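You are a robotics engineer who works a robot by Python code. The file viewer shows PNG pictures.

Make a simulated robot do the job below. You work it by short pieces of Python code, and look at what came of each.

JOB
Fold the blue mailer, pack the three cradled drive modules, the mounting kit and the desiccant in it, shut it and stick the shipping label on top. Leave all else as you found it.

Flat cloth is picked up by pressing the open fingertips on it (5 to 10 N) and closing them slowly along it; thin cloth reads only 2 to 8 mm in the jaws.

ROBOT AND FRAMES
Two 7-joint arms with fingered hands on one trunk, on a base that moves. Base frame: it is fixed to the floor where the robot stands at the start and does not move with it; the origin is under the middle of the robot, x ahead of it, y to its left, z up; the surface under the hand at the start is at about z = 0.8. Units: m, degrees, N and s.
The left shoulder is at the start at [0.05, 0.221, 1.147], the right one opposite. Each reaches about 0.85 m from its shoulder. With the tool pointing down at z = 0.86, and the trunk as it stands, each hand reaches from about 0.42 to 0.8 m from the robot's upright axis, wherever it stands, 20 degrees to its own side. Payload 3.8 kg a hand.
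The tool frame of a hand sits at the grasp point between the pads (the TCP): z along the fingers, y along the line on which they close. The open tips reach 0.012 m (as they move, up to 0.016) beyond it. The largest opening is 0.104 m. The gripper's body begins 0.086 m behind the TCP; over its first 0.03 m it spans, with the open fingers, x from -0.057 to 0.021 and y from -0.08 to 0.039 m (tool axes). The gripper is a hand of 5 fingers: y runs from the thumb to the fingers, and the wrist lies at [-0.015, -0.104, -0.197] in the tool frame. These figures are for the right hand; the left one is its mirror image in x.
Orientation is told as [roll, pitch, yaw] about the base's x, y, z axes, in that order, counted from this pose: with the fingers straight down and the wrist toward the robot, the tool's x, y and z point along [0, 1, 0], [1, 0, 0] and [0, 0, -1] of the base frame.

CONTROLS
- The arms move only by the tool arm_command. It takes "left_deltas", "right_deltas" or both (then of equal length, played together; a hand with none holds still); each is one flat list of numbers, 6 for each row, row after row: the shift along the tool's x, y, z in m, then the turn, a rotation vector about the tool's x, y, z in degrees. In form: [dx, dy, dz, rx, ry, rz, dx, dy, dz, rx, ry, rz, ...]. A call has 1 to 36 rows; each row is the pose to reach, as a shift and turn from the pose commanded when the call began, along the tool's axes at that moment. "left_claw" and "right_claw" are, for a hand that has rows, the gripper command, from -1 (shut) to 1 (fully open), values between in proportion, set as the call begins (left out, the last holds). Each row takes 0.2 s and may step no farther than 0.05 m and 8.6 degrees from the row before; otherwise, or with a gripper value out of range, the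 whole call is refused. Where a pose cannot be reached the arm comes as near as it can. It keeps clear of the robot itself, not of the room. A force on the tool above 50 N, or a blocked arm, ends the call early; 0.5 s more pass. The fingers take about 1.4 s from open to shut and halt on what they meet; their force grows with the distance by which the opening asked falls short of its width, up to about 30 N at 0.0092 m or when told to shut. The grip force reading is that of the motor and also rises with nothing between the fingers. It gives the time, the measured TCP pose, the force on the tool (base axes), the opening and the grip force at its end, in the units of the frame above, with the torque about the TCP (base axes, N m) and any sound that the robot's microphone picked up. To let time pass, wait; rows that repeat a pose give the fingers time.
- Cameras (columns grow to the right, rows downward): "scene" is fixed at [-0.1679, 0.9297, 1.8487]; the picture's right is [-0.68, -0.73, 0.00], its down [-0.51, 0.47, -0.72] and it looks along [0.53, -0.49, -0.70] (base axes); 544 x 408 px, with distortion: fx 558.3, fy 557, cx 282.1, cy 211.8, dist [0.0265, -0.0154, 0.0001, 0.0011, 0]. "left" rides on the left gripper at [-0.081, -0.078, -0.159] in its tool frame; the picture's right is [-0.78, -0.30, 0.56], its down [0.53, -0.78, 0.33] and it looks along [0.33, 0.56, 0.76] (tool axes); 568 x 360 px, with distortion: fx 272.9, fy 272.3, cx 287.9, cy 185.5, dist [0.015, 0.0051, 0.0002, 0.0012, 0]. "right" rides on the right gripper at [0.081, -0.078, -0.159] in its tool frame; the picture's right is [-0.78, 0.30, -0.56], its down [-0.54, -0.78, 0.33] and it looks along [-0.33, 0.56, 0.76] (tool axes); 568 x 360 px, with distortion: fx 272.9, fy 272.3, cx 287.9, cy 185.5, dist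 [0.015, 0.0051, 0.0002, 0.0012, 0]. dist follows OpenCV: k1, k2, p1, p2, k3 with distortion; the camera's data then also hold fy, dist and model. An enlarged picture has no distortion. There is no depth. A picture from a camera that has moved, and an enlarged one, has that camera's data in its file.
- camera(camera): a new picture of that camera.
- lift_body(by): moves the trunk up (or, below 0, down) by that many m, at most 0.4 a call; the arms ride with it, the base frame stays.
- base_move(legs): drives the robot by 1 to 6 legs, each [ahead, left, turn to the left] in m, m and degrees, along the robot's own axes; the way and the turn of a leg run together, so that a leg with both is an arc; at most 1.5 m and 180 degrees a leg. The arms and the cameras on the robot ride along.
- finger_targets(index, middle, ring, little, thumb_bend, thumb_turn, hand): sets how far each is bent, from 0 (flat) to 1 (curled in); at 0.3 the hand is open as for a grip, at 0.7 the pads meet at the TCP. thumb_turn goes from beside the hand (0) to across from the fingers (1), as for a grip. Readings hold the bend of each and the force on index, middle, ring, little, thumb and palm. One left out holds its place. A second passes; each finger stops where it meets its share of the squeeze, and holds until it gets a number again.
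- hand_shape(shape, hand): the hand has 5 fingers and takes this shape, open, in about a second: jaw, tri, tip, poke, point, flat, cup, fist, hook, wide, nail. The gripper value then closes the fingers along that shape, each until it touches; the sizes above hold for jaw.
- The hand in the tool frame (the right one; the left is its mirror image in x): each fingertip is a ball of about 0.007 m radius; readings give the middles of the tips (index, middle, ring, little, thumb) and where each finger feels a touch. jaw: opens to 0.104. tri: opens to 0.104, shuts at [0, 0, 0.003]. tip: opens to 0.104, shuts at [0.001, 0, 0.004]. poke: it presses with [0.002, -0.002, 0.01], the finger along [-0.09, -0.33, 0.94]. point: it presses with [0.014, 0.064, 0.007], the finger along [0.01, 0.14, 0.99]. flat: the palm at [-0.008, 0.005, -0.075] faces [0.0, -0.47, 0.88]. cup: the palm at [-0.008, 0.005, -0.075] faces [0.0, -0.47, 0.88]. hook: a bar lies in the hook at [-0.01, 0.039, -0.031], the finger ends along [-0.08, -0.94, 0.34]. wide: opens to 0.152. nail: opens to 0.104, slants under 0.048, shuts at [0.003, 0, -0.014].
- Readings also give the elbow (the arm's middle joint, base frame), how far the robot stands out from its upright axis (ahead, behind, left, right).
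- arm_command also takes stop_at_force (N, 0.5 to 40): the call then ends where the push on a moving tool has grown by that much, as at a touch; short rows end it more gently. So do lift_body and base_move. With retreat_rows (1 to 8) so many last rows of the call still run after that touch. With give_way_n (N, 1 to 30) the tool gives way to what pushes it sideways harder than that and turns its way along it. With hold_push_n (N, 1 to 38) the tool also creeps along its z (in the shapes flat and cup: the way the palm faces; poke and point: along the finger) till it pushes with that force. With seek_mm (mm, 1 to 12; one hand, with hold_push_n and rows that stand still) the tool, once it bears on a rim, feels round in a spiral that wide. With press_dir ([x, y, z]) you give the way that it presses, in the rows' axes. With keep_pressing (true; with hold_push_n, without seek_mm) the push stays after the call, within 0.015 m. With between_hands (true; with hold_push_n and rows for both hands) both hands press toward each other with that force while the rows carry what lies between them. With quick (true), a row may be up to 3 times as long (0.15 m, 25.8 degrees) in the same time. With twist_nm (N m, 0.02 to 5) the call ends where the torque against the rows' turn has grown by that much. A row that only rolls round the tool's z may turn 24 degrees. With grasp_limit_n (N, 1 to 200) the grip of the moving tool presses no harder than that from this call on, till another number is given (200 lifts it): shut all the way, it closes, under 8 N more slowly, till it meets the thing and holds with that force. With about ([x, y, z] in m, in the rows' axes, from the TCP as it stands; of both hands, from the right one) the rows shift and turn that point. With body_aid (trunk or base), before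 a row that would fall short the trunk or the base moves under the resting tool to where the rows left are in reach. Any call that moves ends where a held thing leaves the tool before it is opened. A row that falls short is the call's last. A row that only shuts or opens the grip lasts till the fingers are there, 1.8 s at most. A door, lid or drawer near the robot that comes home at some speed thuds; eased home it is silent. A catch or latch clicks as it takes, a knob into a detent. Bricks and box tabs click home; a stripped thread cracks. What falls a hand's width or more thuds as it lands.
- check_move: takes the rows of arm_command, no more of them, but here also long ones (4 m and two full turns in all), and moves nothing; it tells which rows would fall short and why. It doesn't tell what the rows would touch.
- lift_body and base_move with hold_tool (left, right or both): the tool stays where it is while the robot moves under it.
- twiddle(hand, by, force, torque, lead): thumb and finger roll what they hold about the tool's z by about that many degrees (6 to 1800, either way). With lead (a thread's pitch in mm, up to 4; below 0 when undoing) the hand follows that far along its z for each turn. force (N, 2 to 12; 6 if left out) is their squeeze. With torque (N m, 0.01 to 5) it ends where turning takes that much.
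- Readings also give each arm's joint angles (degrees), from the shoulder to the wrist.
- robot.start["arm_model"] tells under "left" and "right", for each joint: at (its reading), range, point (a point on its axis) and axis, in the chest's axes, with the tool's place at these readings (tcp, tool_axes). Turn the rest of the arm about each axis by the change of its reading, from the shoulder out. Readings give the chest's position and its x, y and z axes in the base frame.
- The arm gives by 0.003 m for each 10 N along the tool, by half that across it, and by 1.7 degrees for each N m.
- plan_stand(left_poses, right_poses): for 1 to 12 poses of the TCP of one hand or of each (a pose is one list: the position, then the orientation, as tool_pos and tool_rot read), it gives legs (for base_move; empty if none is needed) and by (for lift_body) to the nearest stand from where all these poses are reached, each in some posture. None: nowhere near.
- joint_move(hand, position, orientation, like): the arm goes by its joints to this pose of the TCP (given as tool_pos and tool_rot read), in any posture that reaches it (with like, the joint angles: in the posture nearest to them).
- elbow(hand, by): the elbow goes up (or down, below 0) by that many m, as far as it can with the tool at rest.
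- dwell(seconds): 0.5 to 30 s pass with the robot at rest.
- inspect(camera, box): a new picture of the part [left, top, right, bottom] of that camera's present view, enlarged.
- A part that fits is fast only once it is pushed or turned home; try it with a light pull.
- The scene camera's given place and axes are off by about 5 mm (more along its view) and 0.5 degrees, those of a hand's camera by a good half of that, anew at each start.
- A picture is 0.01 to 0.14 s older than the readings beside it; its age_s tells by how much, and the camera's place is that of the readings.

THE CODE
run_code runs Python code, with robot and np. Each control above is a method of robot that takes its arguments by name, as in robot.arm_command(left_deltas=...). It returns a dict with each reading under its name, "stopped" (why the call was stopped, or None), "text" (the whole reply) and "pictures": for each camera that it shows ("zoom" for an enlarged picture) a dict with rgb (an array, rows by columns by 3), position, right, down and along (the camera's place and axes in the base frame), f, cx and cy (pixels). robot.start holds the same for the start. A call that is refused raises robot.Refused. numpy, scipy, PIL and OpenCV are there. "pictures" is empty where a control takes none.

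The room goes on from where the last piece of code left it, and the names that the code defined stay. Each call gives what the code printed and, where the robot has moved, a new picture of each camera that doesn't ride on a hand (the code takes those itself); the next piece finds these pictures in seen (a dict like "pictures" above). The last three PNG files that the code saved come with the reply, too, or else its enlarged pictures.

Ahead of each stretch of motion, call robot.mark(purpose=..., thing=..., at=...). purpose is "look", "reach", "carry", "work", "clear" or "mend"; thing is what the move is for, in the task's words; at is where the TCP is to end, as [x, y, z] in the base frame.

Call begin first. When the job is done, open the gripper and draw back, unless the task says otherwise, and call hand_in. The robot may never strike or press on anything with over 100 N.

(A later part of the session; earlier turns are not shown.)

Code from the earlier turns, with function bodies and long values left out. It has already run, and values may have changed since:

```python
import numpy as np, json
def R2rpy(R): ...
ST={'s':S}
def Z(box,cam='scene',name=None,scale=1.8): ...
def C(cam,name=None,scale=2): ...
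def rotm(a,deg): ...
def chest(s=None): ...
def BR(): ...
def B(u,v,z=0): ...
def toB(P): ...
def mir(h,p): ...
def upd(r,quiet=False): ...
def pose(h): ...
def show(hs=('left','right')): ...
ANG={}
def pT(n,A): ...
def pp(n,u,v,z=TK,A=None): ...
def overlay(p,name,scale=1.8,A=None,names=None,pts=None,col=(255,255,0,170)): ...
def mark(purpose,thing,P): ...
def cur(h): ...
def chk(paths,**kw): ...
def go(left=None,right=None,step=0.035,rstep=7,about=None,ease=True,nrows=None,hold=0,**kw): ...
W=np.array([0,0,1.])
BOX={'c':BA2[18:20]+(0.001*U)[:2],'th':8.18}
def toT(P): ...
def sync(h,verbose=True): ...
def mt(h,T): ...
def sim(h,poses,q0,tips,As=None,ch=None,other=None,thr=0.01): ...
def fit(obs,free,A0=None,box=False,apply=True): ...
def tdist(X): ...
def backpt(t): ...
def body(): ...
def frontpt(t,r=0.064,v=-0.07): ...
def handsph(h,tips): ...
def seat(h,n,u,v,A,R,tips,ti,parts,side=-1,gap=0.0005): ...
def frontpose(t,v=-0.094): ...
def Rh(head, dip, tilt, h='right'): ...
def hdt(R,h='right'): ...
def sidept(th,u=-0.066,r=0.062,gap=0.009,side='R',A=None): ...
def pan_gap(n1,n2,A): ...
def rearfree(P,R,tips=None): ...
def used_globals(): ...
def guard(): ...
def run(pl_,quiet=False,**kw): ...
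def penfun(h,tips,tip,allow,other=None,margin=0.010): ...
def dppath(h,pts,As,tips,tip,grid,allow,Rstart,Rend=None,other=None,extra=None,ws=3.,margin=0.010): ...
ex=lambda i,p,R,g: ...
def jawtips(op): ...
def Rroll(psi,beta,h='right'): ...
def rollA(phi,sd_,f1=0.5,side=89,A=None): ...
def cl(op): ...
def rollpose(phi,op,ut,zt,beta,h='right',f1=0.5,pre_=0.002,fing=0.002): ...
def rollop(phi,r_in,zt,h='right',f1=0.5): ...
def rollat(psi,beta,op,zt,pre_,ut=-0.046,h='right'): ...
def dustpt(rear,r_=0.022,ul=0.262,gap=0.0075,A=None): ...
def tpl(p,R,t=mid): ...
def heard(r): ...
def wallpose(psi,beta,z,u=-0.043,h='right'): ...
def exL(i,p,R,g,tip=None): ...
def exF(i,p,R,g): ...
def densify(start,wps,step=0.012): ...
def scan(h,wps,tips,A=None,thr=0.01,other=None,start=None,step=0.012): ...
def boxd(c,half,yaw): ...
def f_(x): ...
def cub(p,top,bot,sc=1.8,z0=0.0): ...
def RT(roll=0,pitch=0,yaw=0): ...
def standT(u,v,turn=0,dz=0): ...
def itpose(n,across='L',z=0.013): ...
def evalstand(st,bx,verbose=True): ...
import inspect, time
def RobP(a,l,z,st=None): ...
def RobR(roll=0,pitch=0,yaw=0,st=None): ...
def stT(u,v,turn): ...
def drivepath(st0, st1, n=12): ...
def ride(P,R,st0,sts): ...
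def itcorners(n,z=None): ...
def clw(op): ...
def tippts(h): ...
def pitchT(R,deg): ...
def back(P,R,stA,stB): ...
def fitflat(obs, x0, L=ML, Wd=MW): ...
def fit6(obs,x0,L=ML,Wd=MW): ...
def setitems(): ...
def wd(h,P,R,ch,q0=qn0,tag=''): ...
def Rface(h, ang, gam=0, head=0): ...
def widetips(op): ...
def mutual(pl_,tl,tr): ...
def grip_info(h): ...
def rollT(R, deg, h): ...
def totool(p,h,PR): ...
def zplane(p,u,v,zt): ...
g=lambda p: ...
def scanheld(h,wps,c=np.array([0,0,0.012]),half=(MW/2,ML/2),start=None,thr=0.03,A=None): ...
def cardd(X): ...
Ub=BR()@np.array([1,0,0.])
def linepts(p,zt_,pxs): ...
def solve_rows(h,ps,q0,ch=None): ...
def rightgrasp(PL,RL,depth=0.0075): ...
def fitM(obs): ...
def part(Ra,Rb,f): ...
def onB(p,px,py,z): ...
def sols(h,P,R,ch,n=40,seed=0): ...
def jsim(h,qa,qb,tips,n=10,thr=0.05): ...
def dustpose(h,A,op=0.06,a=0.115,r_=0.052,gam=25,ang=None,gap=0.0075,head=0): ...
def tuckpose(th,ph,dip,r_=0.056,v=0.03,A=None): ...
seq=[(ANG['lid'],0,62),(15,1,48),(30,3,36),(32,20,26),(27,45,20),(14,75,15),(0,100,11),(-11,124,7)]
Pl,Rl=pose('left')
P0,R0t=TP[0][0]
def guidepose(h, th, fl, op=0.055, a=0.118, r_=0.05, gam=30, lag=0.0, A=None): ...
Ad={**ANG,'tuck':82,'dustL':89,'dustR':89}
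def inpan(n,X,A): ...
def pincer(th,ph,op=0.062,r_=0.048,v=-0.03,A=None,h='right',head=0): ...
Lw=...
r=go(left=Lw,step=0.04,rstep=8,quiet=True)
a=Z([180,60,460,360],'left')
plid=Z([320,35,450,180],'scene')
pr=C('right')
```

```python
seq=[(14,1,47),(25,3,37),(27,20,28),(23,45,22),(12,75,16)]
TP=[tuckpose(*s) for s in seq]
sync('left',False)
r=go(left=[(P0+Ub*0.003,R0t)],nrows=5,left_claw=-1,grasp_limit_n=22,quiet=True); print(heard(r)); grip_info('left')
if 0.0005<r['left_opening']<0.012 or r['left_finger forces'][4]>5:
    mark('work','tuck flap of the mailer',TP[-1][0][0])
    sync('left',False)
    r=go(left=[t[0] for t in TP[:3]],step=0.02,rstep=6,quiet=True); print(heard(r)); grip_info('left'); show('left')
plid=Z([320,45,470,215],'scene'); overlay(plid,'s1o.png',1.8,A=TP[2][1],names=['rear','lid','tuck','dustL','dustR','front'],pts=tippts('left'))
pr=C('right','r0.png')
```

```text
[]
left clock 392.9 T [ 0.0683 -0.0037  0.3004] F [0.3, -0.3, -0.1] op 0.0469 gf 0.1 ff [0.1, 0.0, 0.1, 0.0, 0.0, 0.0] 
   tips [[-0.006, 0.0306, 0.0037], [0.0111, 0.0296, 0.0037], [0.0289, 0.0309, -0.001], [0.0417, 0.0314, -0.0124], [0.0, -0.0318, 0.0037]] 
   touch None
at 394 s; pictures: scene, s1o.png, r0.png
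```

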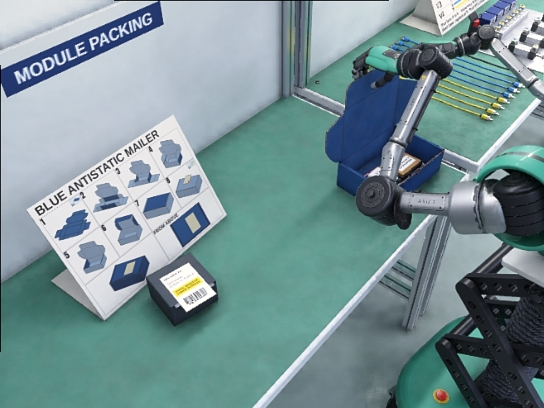

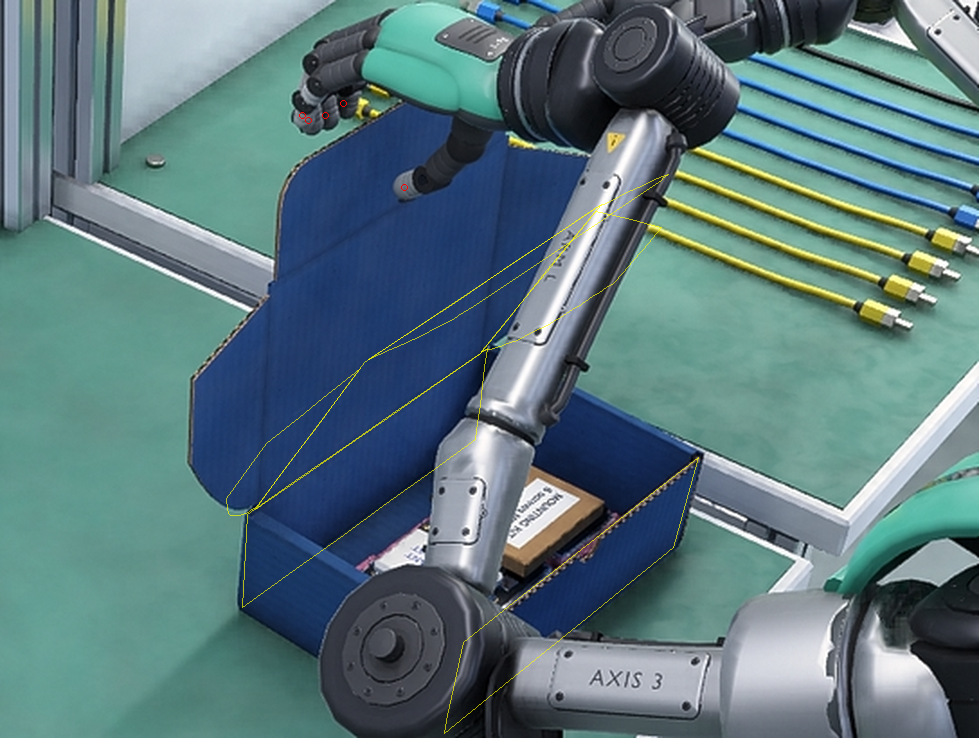

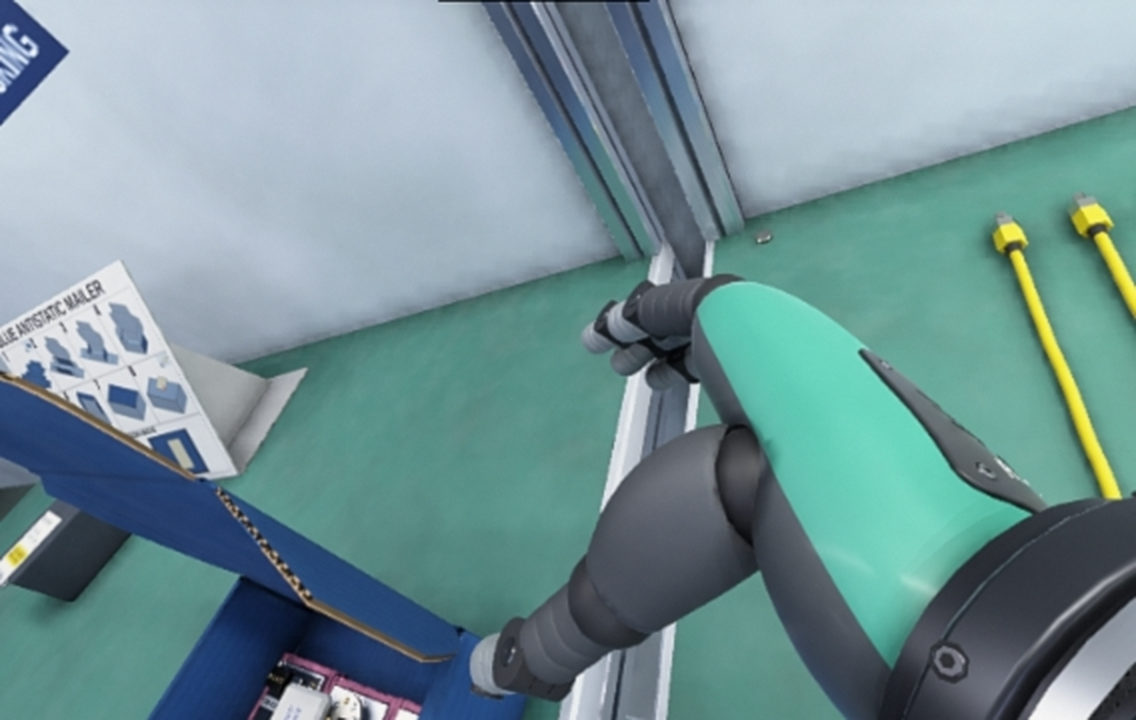

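```python
r=upd(robot.hand_shape(shape='jaw',hand='left'),True); print(heard(r))
sync('left',False)
r=go(left=[(P0+Ub*0.003,R0t)],nrows=1,left_claw=-1,grasp_limit_n=22,quiet=True) if False else go(left=[cur('left')],nrows=1,left_claw=-1,grasp_limit_n=22,quiet=True)
print(heard(r)); grip_info('left')
if r['left_opening']<0.014 and r['left_finger forces'][4]>5:
    mark('work','tuck flap of the mailer',TP[-1][0][0])
    sync('left',False)
    r=go(left=[t[0] for t in TP[:3]],step=0.02,rstep=6,quiet=True); print(heard(r)); grip_info('left'); show('left')
plid=Z([320,45,470,215],'scene'); overlay(plid,'s1o.png',1.8,A=TP[2][1],names=['rear','lid','tuck','dustL','dustR','front'],pts=tippts('left'))
pr=C('right','r0.png')
```

```text
[]
[]
left clock 400.1 T [ 0.0671 -0.0038  0.3005] F [-1.1, 0.1, 0.5] op 0.0012 gf 22.4 ff [10.7, 1.9, 3.6, 2.9, 19.8, 0.1] 
   tips [[-0.0063, 0.0002, 0.0028], [0.0104, 0.0022, 0.0015], [0.0272, 0.0023, 0.0014], [0.0429, 0.0059, -0.0119], [-0.0002, -0.0121, 0.0025]] 
   touch [[-0.0059, -0.0027, 0.001], [0.0111, -0.0028, -0.0005], [0.0264, -0.0034, -0.0006], [0.0428, 0.0021, -0.0127], [0.0004, -0.008, 0.0034]]
[]
left clock 402.4 T [-0.0455  0.0073  0.2659] F [0.6, -0.8, 0.7] op 0.0001 gf 21.4 ff [12.3, 2.0, 3.3, 1.9, 19.2, 0.0] 
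   tips [[-0.0054, 0.0005, 0.0027], [0.0104, 0.0022, 0.0015], [0.0264, 0.0014, 0.0009], [0.0434, 0.0037, -0.0124], [-0.0002, -0.0121, 0.0025]] 
   touch [[-0.0062, 0.0006, -0.0157], [0.0107, -0.0034, 0.0], [0.027, -0.0044, -0.0006], [0.044, 0.0004, -0.0131], [0.0006, -0.0079, 0.0041]]
left tcpB [-0.0228  0.0281  0.2659] rpyB [  0.2 -62.3   0.1] F [ 0.6 -0.8  0.7] open 0.0001 ff [12.3, 2.0, 3.3, 1.9, 19.2, 0.0] q [ 53.  32. -73. 138. -45. -94.  68.]
    idx [-0.0202  0.0227  0.2651] mid [-0.0205  0.0385  0.2672] thumb [-0.0262  0.0279  0.254 ]
at 402 s; pictures: scene, s1o.png, r0.png
```

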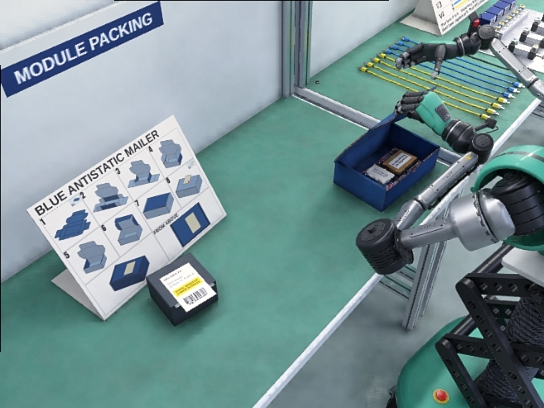

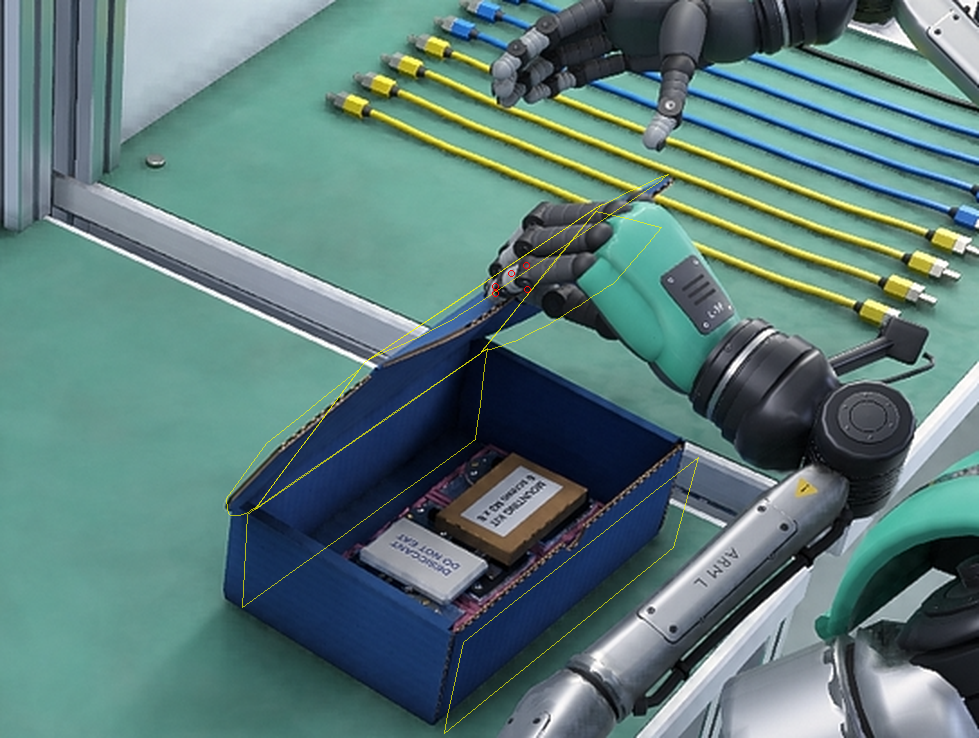

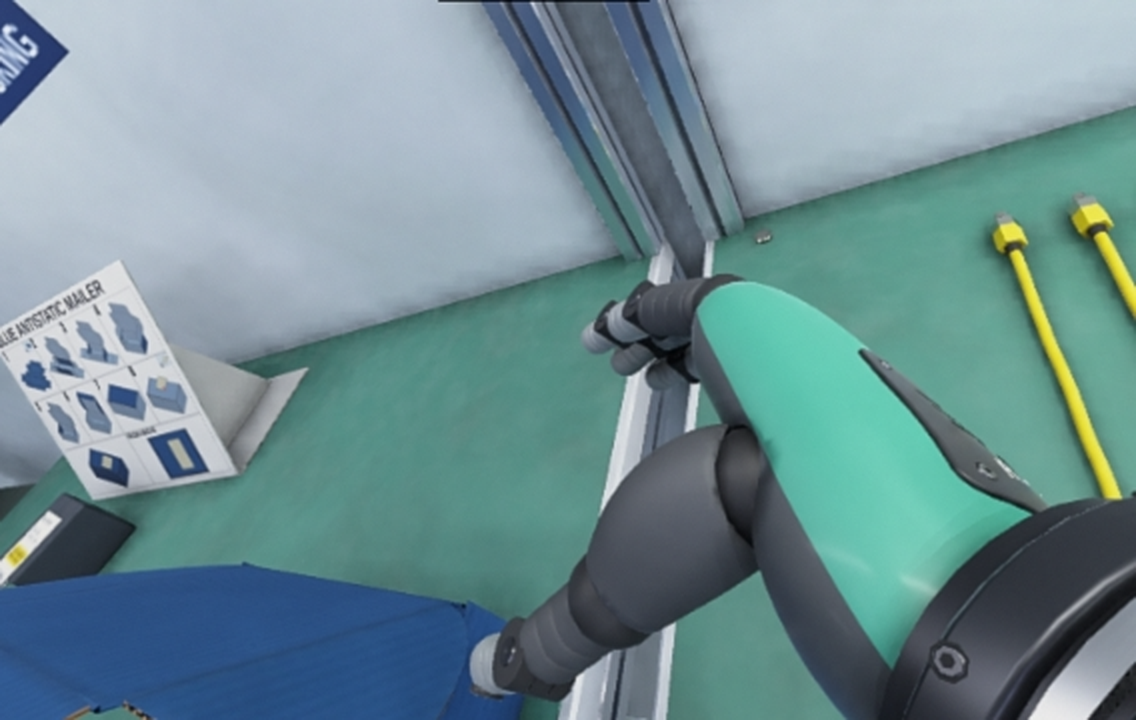

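```python
A1=dict(TP[2][1])
fit([(plid,1.8,[('sideL',84.5,127.3,224,597,0),('sideL',-84.5,127.3,437,722,0),('sideL',-84.5,205.2,452,628,0),('sideR',-84.5,-205.2,684,440,0),('lid',323.1,116.7,376,364),('dustL',232,185,228,502),('tuck',388.3,-106.6,671,179),('rear',160.3,-116.7,481,337)])],['rear','lid','tuck','dustL'],A0=A1,box=True)
print(toT(B(0,0,0)),BOX['th']-8.18)
overlay(plid,'s1o.png',1.8,names=['rear','lid','tuck','dustL','dustR','front','sideL'],pts=tippts('left'))
print([np.round(inpan('tuck',X,ANG),4) for X in tippts('left')])
a=C('left'); overlay(a,'l0o.png',2,names=['tuck','lid','rear','dustR'],pts=tippts('left'))
```

```text
{'rear': np.float64(93.3), 'lid': np.float64(24.4), 'tuck': np.float64(18.6), 'dustL': np.float64(1.2)} box (array([ 0.0148, -0.0065]), np.float64(2.43)) res mm [ 1.1 -1.  -1.8 -0.1 -0.8  0.4  2.8 -1.5 -1.2  0.6  3.  -2.7  1.4 -0.7 -4.6  5.3]
[-0.0119 -0.0312  0.    ] -5.750176240101539
[array([ 0.3802,  0.0295, -0.0029]), array([ 0.3818,  0.0453, -0.0043]), array([ 0.382 ,  0.0613, -0.0035]), array([ 0.3954,  0.0784, -0.0022]), array([0.3769, 0.0348, 0.0092])]
at 402 s; pictures: s1o.png, l0o.png
```

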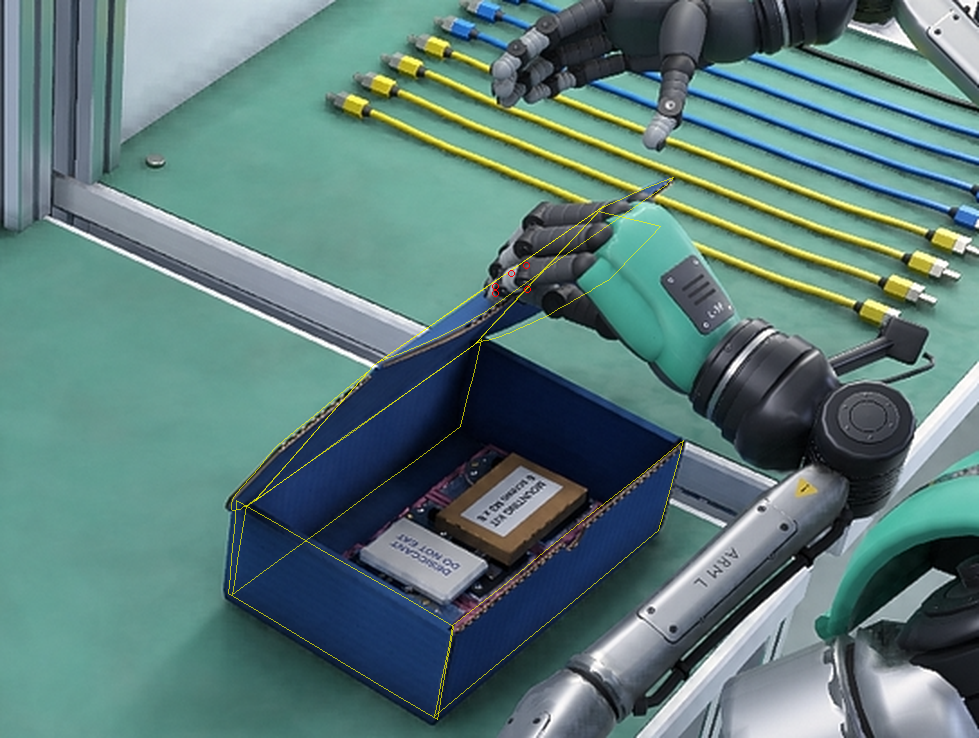

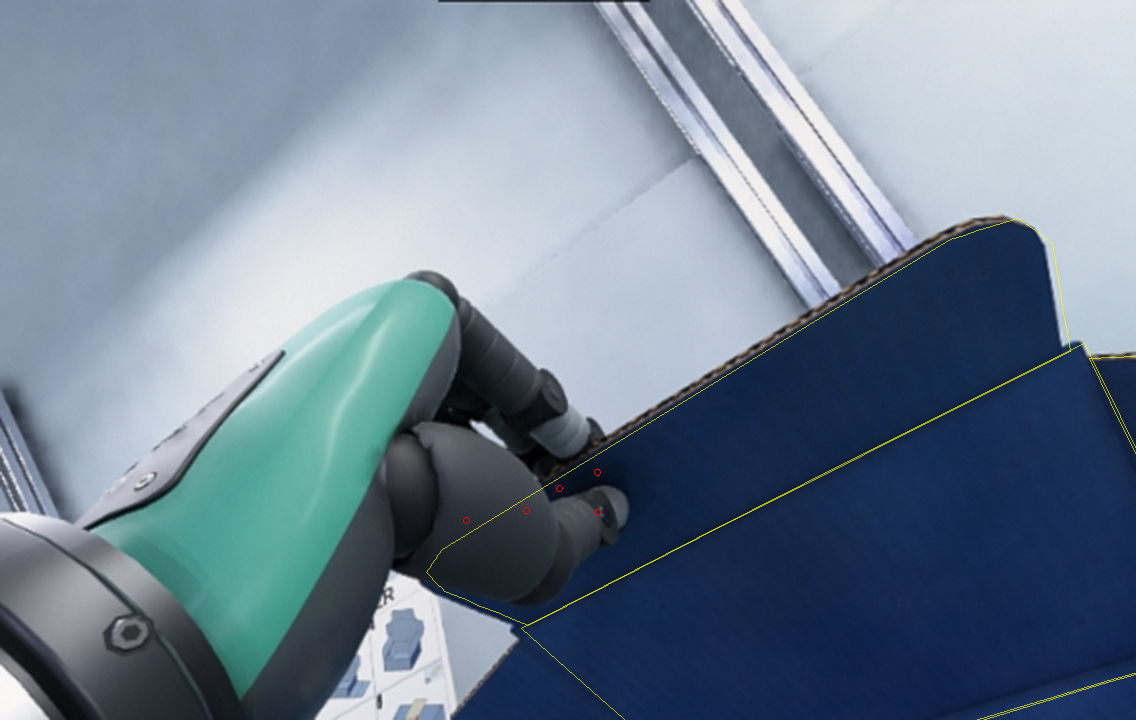

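```python
tipsL=np.array(ST['s']['left_fingertips']); pc=(tipsL[0]+tipsL[4])/2; pc[0]=0
Pl,Rl=pose('left'); pin=inpan('tuck',Pl+Rl@pc,ANG); print(pin,pc)
def tuckpose2(rear,thabs,ph,dip):
    A={**ANG,'rear':rear,'lid':thabs+90-rear,'tuck':ph}; R=Rh(0,dip,0,'left'); R=rotm([0,0,1],-0.8)@R
    return (pp('tuck',pin[0],pin[1],pin[2],A)-R@pc,R),A
TP=[tuckpose2(*s) for s in ((91.5,24,36,19),(90,19,55,13),(89,11,78,8),(88,1,100,6))]
sim('left',[t[0] for t in TP],ST['s']['left_joint angles'],jawtips(0.003),As=[t[1] for t in TP],thr=0.02)
sync('left',False); ck=chk({'left':[t[0] for t in TP]},step=0.015,rstep=5)
if 'every row' in ck['text']:
    r=go(left=[t[0] for t in TP],step=0.015,rstep=5,quiet=True); print(heard(r)); grip_info('left'); show('left')
plid=Z([320,45,470,215],'scene'); overlay(plid,'s1o.png',1.8,A=TP[-1][1],names=['rear','lid','tuck','dustL','dustR','front','sideL'],pts=tippts('left'))
pr=C('right'); overlay(pr,'r0o.png',2,A=TP[-1][1],names=['rear','lid','tuck','dustR'])
```

```text
[0.3786 0.0349 0.0032] [ 0.     -0.0058  0.0026]
    0 q[ 50  34 -77 135 -58 -89  75] e0.000/0 w[-0.25  0.05  0.23] left tuck:thumbtip -3
    1 q[ 48  34 -78 130 -67 -85  80] e0.000/0 w[-0.24  0.05  0.19] left tuck:thumbtip -3
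    2 q[ 47  34 -77 123 -73 -82  87] e0.000/0 w[-0.21  0.05  0.17] left tuck:thumbtip -3
    3 q[ 47  33 -75 116 -75 -79  92] e0.000/0 w[-0.18  0.05  0.15] left tuck:thumbtip -3
CHECK 8 every row is in reach
left fingertips at the last pose, as now bent (base frame): [[0.542, -0.1, 1.036], [0.541, -0.084, 1.037], [0.538, -0.068, 1.036], [0.526, -0.052, 1.04], [0.54, -0.095, 1.023]]
  off target left [-0.0024 -0.0014  0.0044]
[]
left clock 404.3 T [ 0.0162 -0.0003  0.2393] F [-3.3, 0.1, 5.7] op 0.0002 gf 22.3 ff [9.8, 4.5, 5.4, 2.3, 16.9, 0.1] 
   tips [[-0.0058, 0.0013, 0.0043], [0.0107, 0.003, 0.0008], [0.0284, 0.0019, 0.0002], [0.043, 0.0036, -0.0116], [0.0002, -0.0096, 0.0014]] 
   touch [[-0.0061, -0.0033, 0.0028], [0.0101, -0.0026, 0.0014], [0.0267, -0.0023, 0.0004], [0.043, -0.0011, -0.0126], [-0.0001, -0.0061, 0.0031]]
left tcpB [0.0248 0.0336 0.2393] rpyB [  0.8 -84.3  -1.7] F [-3.3  0.2  5.7] open 0.0002 ff [9.8, 4.5, 5.4, 2.3, 16.9, 0.1] q [ 54.  34. -82. 117. -71. -84.  94.]
    idx [0.0291 0.0277 0.2402] mid [0.0261 0.0443 0.2422] thumb [0.0253 0.0338 0.2296]
at 404 s; pictures: scene, s1o.png, r0o.png
```

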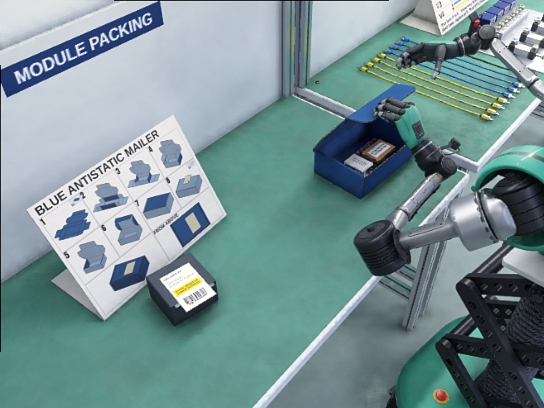

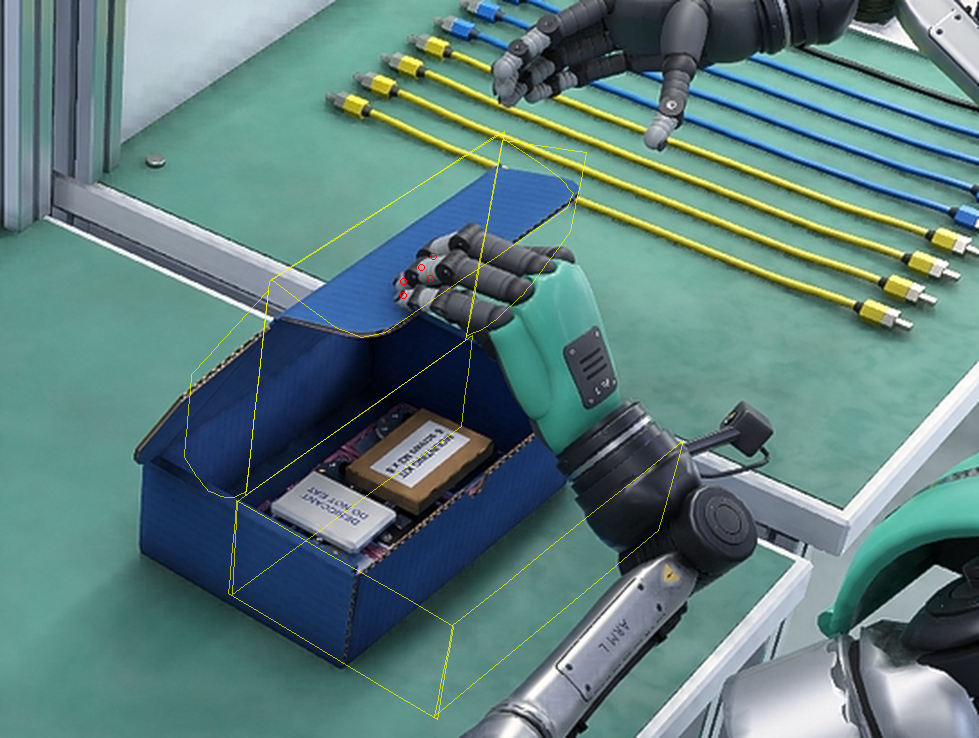

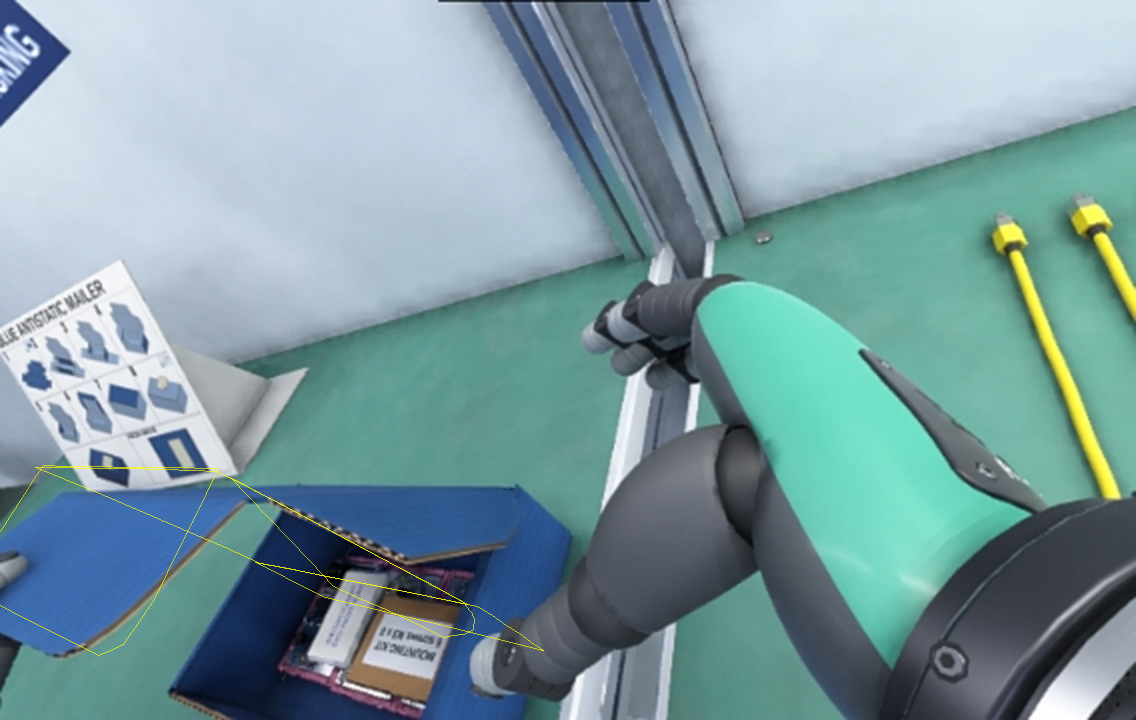

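```python
A1={**ANG,'rear':90,'lid':26,'tuck':52}; BOX['c']=BOX['c']+Ub[:2]*0.07
fit([(plid,1.8,[('sideL',84.5,127.3,139,552,0),('sideL',-84.5,127.3,344,667,0),('sideL',-84.5,205.2,355,571,0),('sideL',84.5,205.2,143,466,0),('lid',323.1,116.7,277,320,1.5),('dustL',232,185,137,456),('dustL',292.5,185,184,398),('tuck',388.3,-106.6,578,190,1.5),('tuck',388.3,106.6,368,336,1.5),('lid',323.1,-116.7,496,166,0)])],['rear','lid','tuck','dustL'],A0=A1,box=True)
print(toT(B(0,0,0)),BOX['th']-8.18)
Ub=BR()@np.array([1,0,0.]); Vb=BR()@np.array([0,1,0.])
overlay(plid,'s1o.png',1.8,names=['rear','lid','tuck','dustL','dustR','front','sideL'],pts=tippts('left'))
overlay(pr,'r0o.png',2,names=['rear','lid','tuck','dustR','sideR'])
Pl,Rl=pose('left'); print(inpan('tuck',Pl+Rl@pc,ANG)); F=-np.array(ST['s']['left_contact_force']); Tq=-np.array(ST['s']['left_ft_torque'])
for n,X in (('tuck',pp('lid',0.3231,0,0.0015)),('lid',pp('rear',0.1603,0,0.0015)),('rear',B(0.0835,0,0.0015))): print(n,-(np.cross(Pl-X,F)+Tq)@Vb)
print(Tq@BR())
```

```text
{'rear': np.float64(90.4), 'lid': np.float64(29.3), 'tuck': np.float64(47.9), 'dustL': np.float64(1.4)} box (array([0.0043, 0.0054]), np.float64(4.18)) res mm [-0.3 -0.1 -0.7  1.3  0.4  3.2  0.3 -4.1 -2.   0.7  0.9 -2.2 -1.6  2.8 -0.5 -0.9  3.5  0.7 -0.  -2. ]
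[ 0.0623 -0.0341  0.    ] -3.9986169449351054
[ 0.3736  0.0304 -0.0013]
tuck 0.2248390743943378
lid 0.2203908810447239
rear -0.028905961189264598
[-0.2707 -0.0003 -0.04  ]
at 404 s; pictures: s1o.png, r0o.png
```

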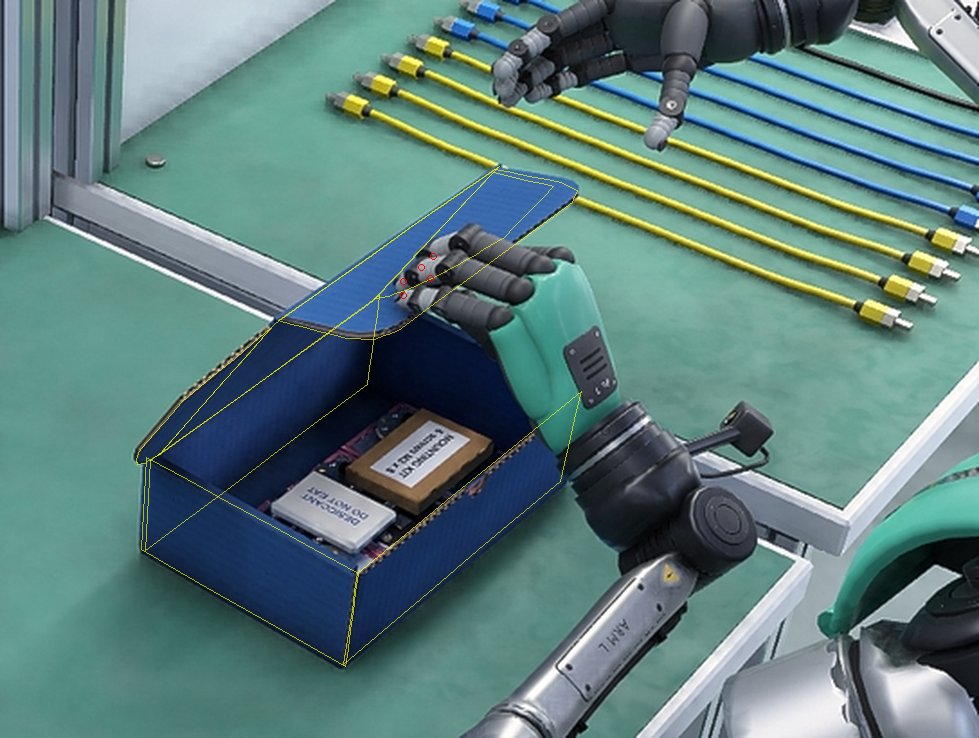

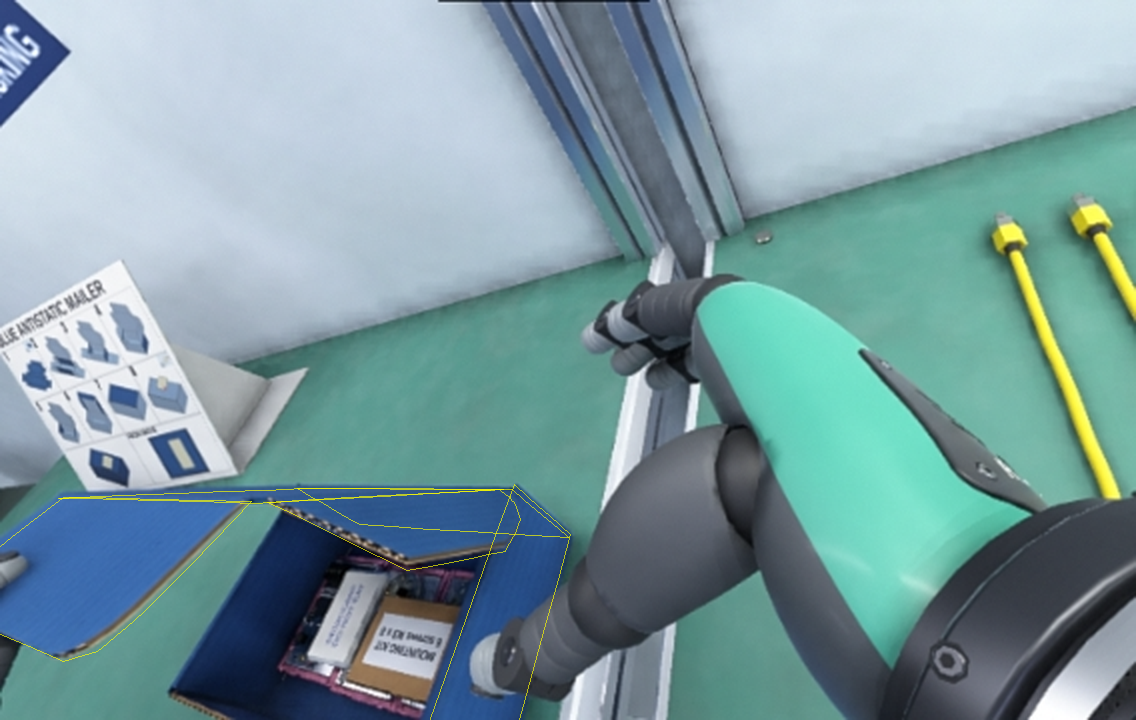

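```python
pin=inpan('tuck',Pl+Rl@pc,ANG); pin[0]=0.376; pin[2]=0.001
def tuckpose2(rear,thabs,ph,dip,yw=0):
    A={**ANG,'rear':rear,'lid':thabs+90-rear,'tuck':ph}; R=rotm([0,0,1],yw)@Rh(0,dip,0,'left')
    return (pp('tuck',pin[0],pin[1],pin[2],A)-R@pc,R),A
TP=[tuckpose2(*s) for s in ((90.4,28,30,16,-2.5),(89.5,15,27,30,-1),(88.5,3,32,36,0),(88,-2,52,25,0),(88,-4,76,13,0))]
print([np.round(toB(t[0][0]),3) for t in TP],toB(Pl))
sync('left',False); ck=chk({'left':[t[0] for t in TP]},step=0.015,rstep=5)
if 'every row' in ck['text']:
    r=go(left=[t[0] for t in TP],step=0.015,rstep=5,quiet=True); print(heard(r)); grip_info('left'); show('left')
plid=Z([290,35,440,205],'scene'); overlay(plid,'s1o.png',1.8,A=TP[-1][1],names=['rear','lid','tuck','dustL','dustR','front','sideL'],pts=tippts('left'))
pr=C('right'); overlay(pr,'r0o.png',2,A=TP[-1][1],names=['rear','lid','tuck','dustR'])
```

```text
[array([-0.039,  0.03 ,  0.257]), array([0.008, 0.03 , 0.282]), array([0.048, 0.03 , 0.291]), array([0.052, 0.03 , 0.282]), array([0.046, 0.03 , 0.264])] [-0.0484  0.0305  0.2393]
CHECK 14 every row is in reach
left fingertips at the last pose, as now bent (base frame): [[0.636, -0.094, 1.065], [0.632, -0.078, 1.067], [0.63, -0.061, 1.066], [0.617, -0.047, 1.07], [0.631, -0.089, 1.054]]
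  off target left [-0.0019 -0.0005  0.0043]
[]
left clock 407.5 T [ 0.1086 -0.0073  0.268 ] F [-1.9, -2.8, 5.4] op 0.0001 gf 21.9 ff [9.4, 4.5, 5.7, 2.4, 17.3, 0.0] 
   tips [[-0.0058, 0.0013, 0.0043], [0.0107, 0.003, 0.0008], [0.0284, 0.0019, 0.0002], [0.0421, 0.0026, -0.0115], [0.0002, -0.0096, 0.0014]] 
   touch [[-0.0073, -0.0018, 0.0028], [0.0111, -0.0022, 0.0006], [0.0286, -0.0034, -0.0017], [0.0421, -0.0012, -0.0138], [0.0004, -0.0054, 0.0039]]
left tcpB [0.0443 0.03   0.268 ] rpyB [  0.5 -77.1  -0.3] F [-2.1 -2.7  5.4] open 0.0001 ff [9.4, 4.5, 5.7, 2.4, 17.3, 0.0] q [ 60.  29. -72. 106. -55. -74.  90.]
    idx [0.0488 0.0242 0.2683] mid [0.0457 0.0407 0.2708] thumb [0.0435 0.0302 0.2583]
at 408 s; pictures: scene, s1o.png, r0o.png
```

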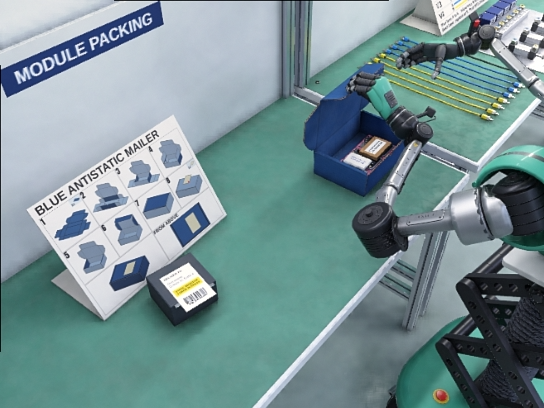

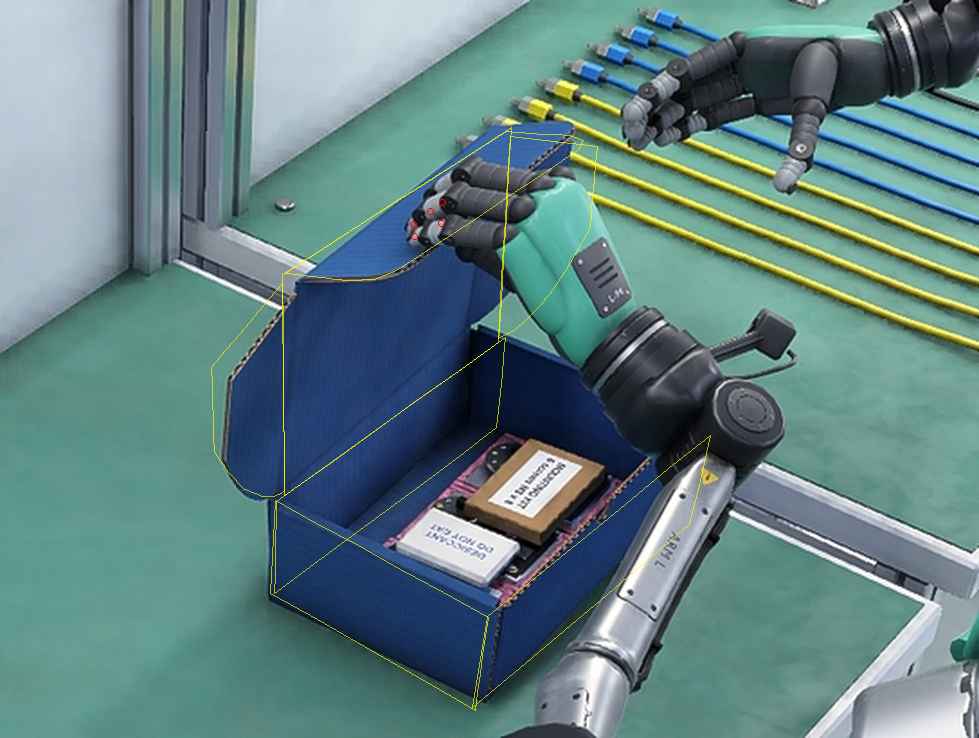

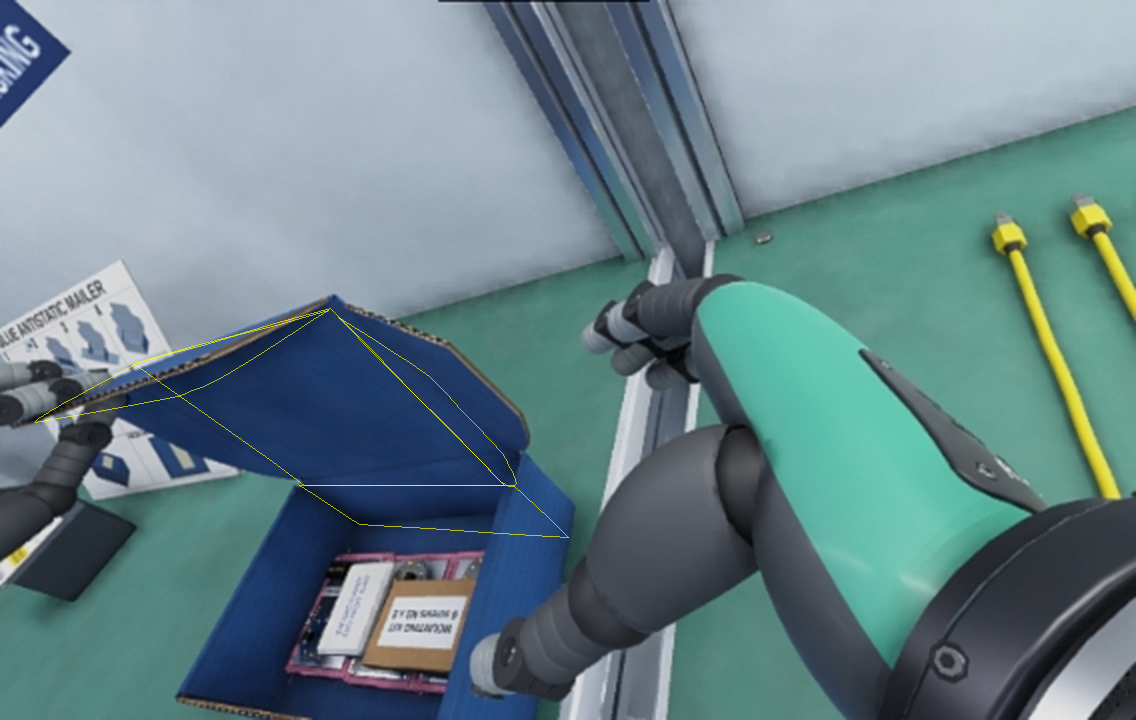

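```python
A1={**TP[-1][1]}
fit([(plid,1.8,[('sideL',84.5,127.3,267,597,0),('sideL',-84.5,127.3,481,706,0),('sideL',-84.5,205.2,497,607,0),('sideL',84.5,205.2,270,503,0),('lid',323.1,116.7,296,281,1.5),('dustL',232,185,224,462),('dustL',292.5,185,231,380),('tuck',388.3,-106.6,573,127,1.5),('tuck',388.3,106.6,385,276,1.5),('rear',160.3,-116.7,471,329)]),
     (pr,2,[('lid',323.1,-116.7,334,296,0),('dustR',292.5,-185,452,347,1.5),('dustR',232,-185,524,418,1.5),('sideL',-84.5,205.2,176,696,0)])],['rear','lid','tuck','dustL','dustR'],A0=A1,box=True)
print(toT(B(0,0,0)),BOX['th']-8.18)
Ub=BR()@np.array([1,0,0.]); Vb=BR()@np.array([0,1,0.])
overlay(plid,'s1o.png',1.8,names=['rear','lid','tuck','dustL','dustR','front','sideL'],pts=tippts('left'))
overlay(pr,'r0o.png',2,names=['rear','lid','tuck','dustR','sideR'])
def moments(h):
    Pl,Rl=pose(h); F=-np.array(ST['s'][h+'_contact_force']); Tq=-np.array(ST['s'][h+'_ft_torque'])
    print('F on box',np.round(F@BR(),1),{n:round(float(-(np.cross(Pl-X,F)+Tq)@Vb),2) for n,X in (('tuck',pp('lid',0.3231,0,0.0015)),('lid',pp('rear',0.1603,0,0.0015)))},'about box centre',np.round((np.cross(Pl-B(0,0,0),F)+Tq)@BR(),2))
Pl,Rl=pose('left'); print(inpan('tuck',Pl+Rl@pc,ANG),R2rpy(BR().T@Rl)); moments('left')
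a=C('left'); overlay(a,'l0o.png',2,names=['tuck','lid','rear','dustR'],pts=tippts('left'))
```

```text
{'rear': np.float64(85.4), 'lid': np.float64(6.2), 'tuck': np.float64(66.7), 'dustL': np.float64(3.7), 'dustR': np.float64(21.2)} box (array([ 0.0104, -0.0052]), np.float64(8.64)) res mm [-1.  -0.6  0.4 -2.1 -1.4  1.8  0.3  0.6 -2.1  0.3  0.9 -1.2 -0.2 -0.4  1.7 -0.   2.5 -1.  -1.   1.7  1.6 -0.5 -0.2 -0.  -0.8 -0.7 -1.7  0.4]
[ 0.0728 -0.0392  0.    ] 0.45688574687042305
[ 0.3753  0.0315 -0.0003] [  0.5    -77.1     -4.7369]
F on box [ 2.3  2.5 -5.4] {'tuck': 0.19, 'lid': -0.16} about box centre [-1.07  0.83 -0.04]
at 408 s; pictures: s1o.png, r0o.png, l0o.png
```

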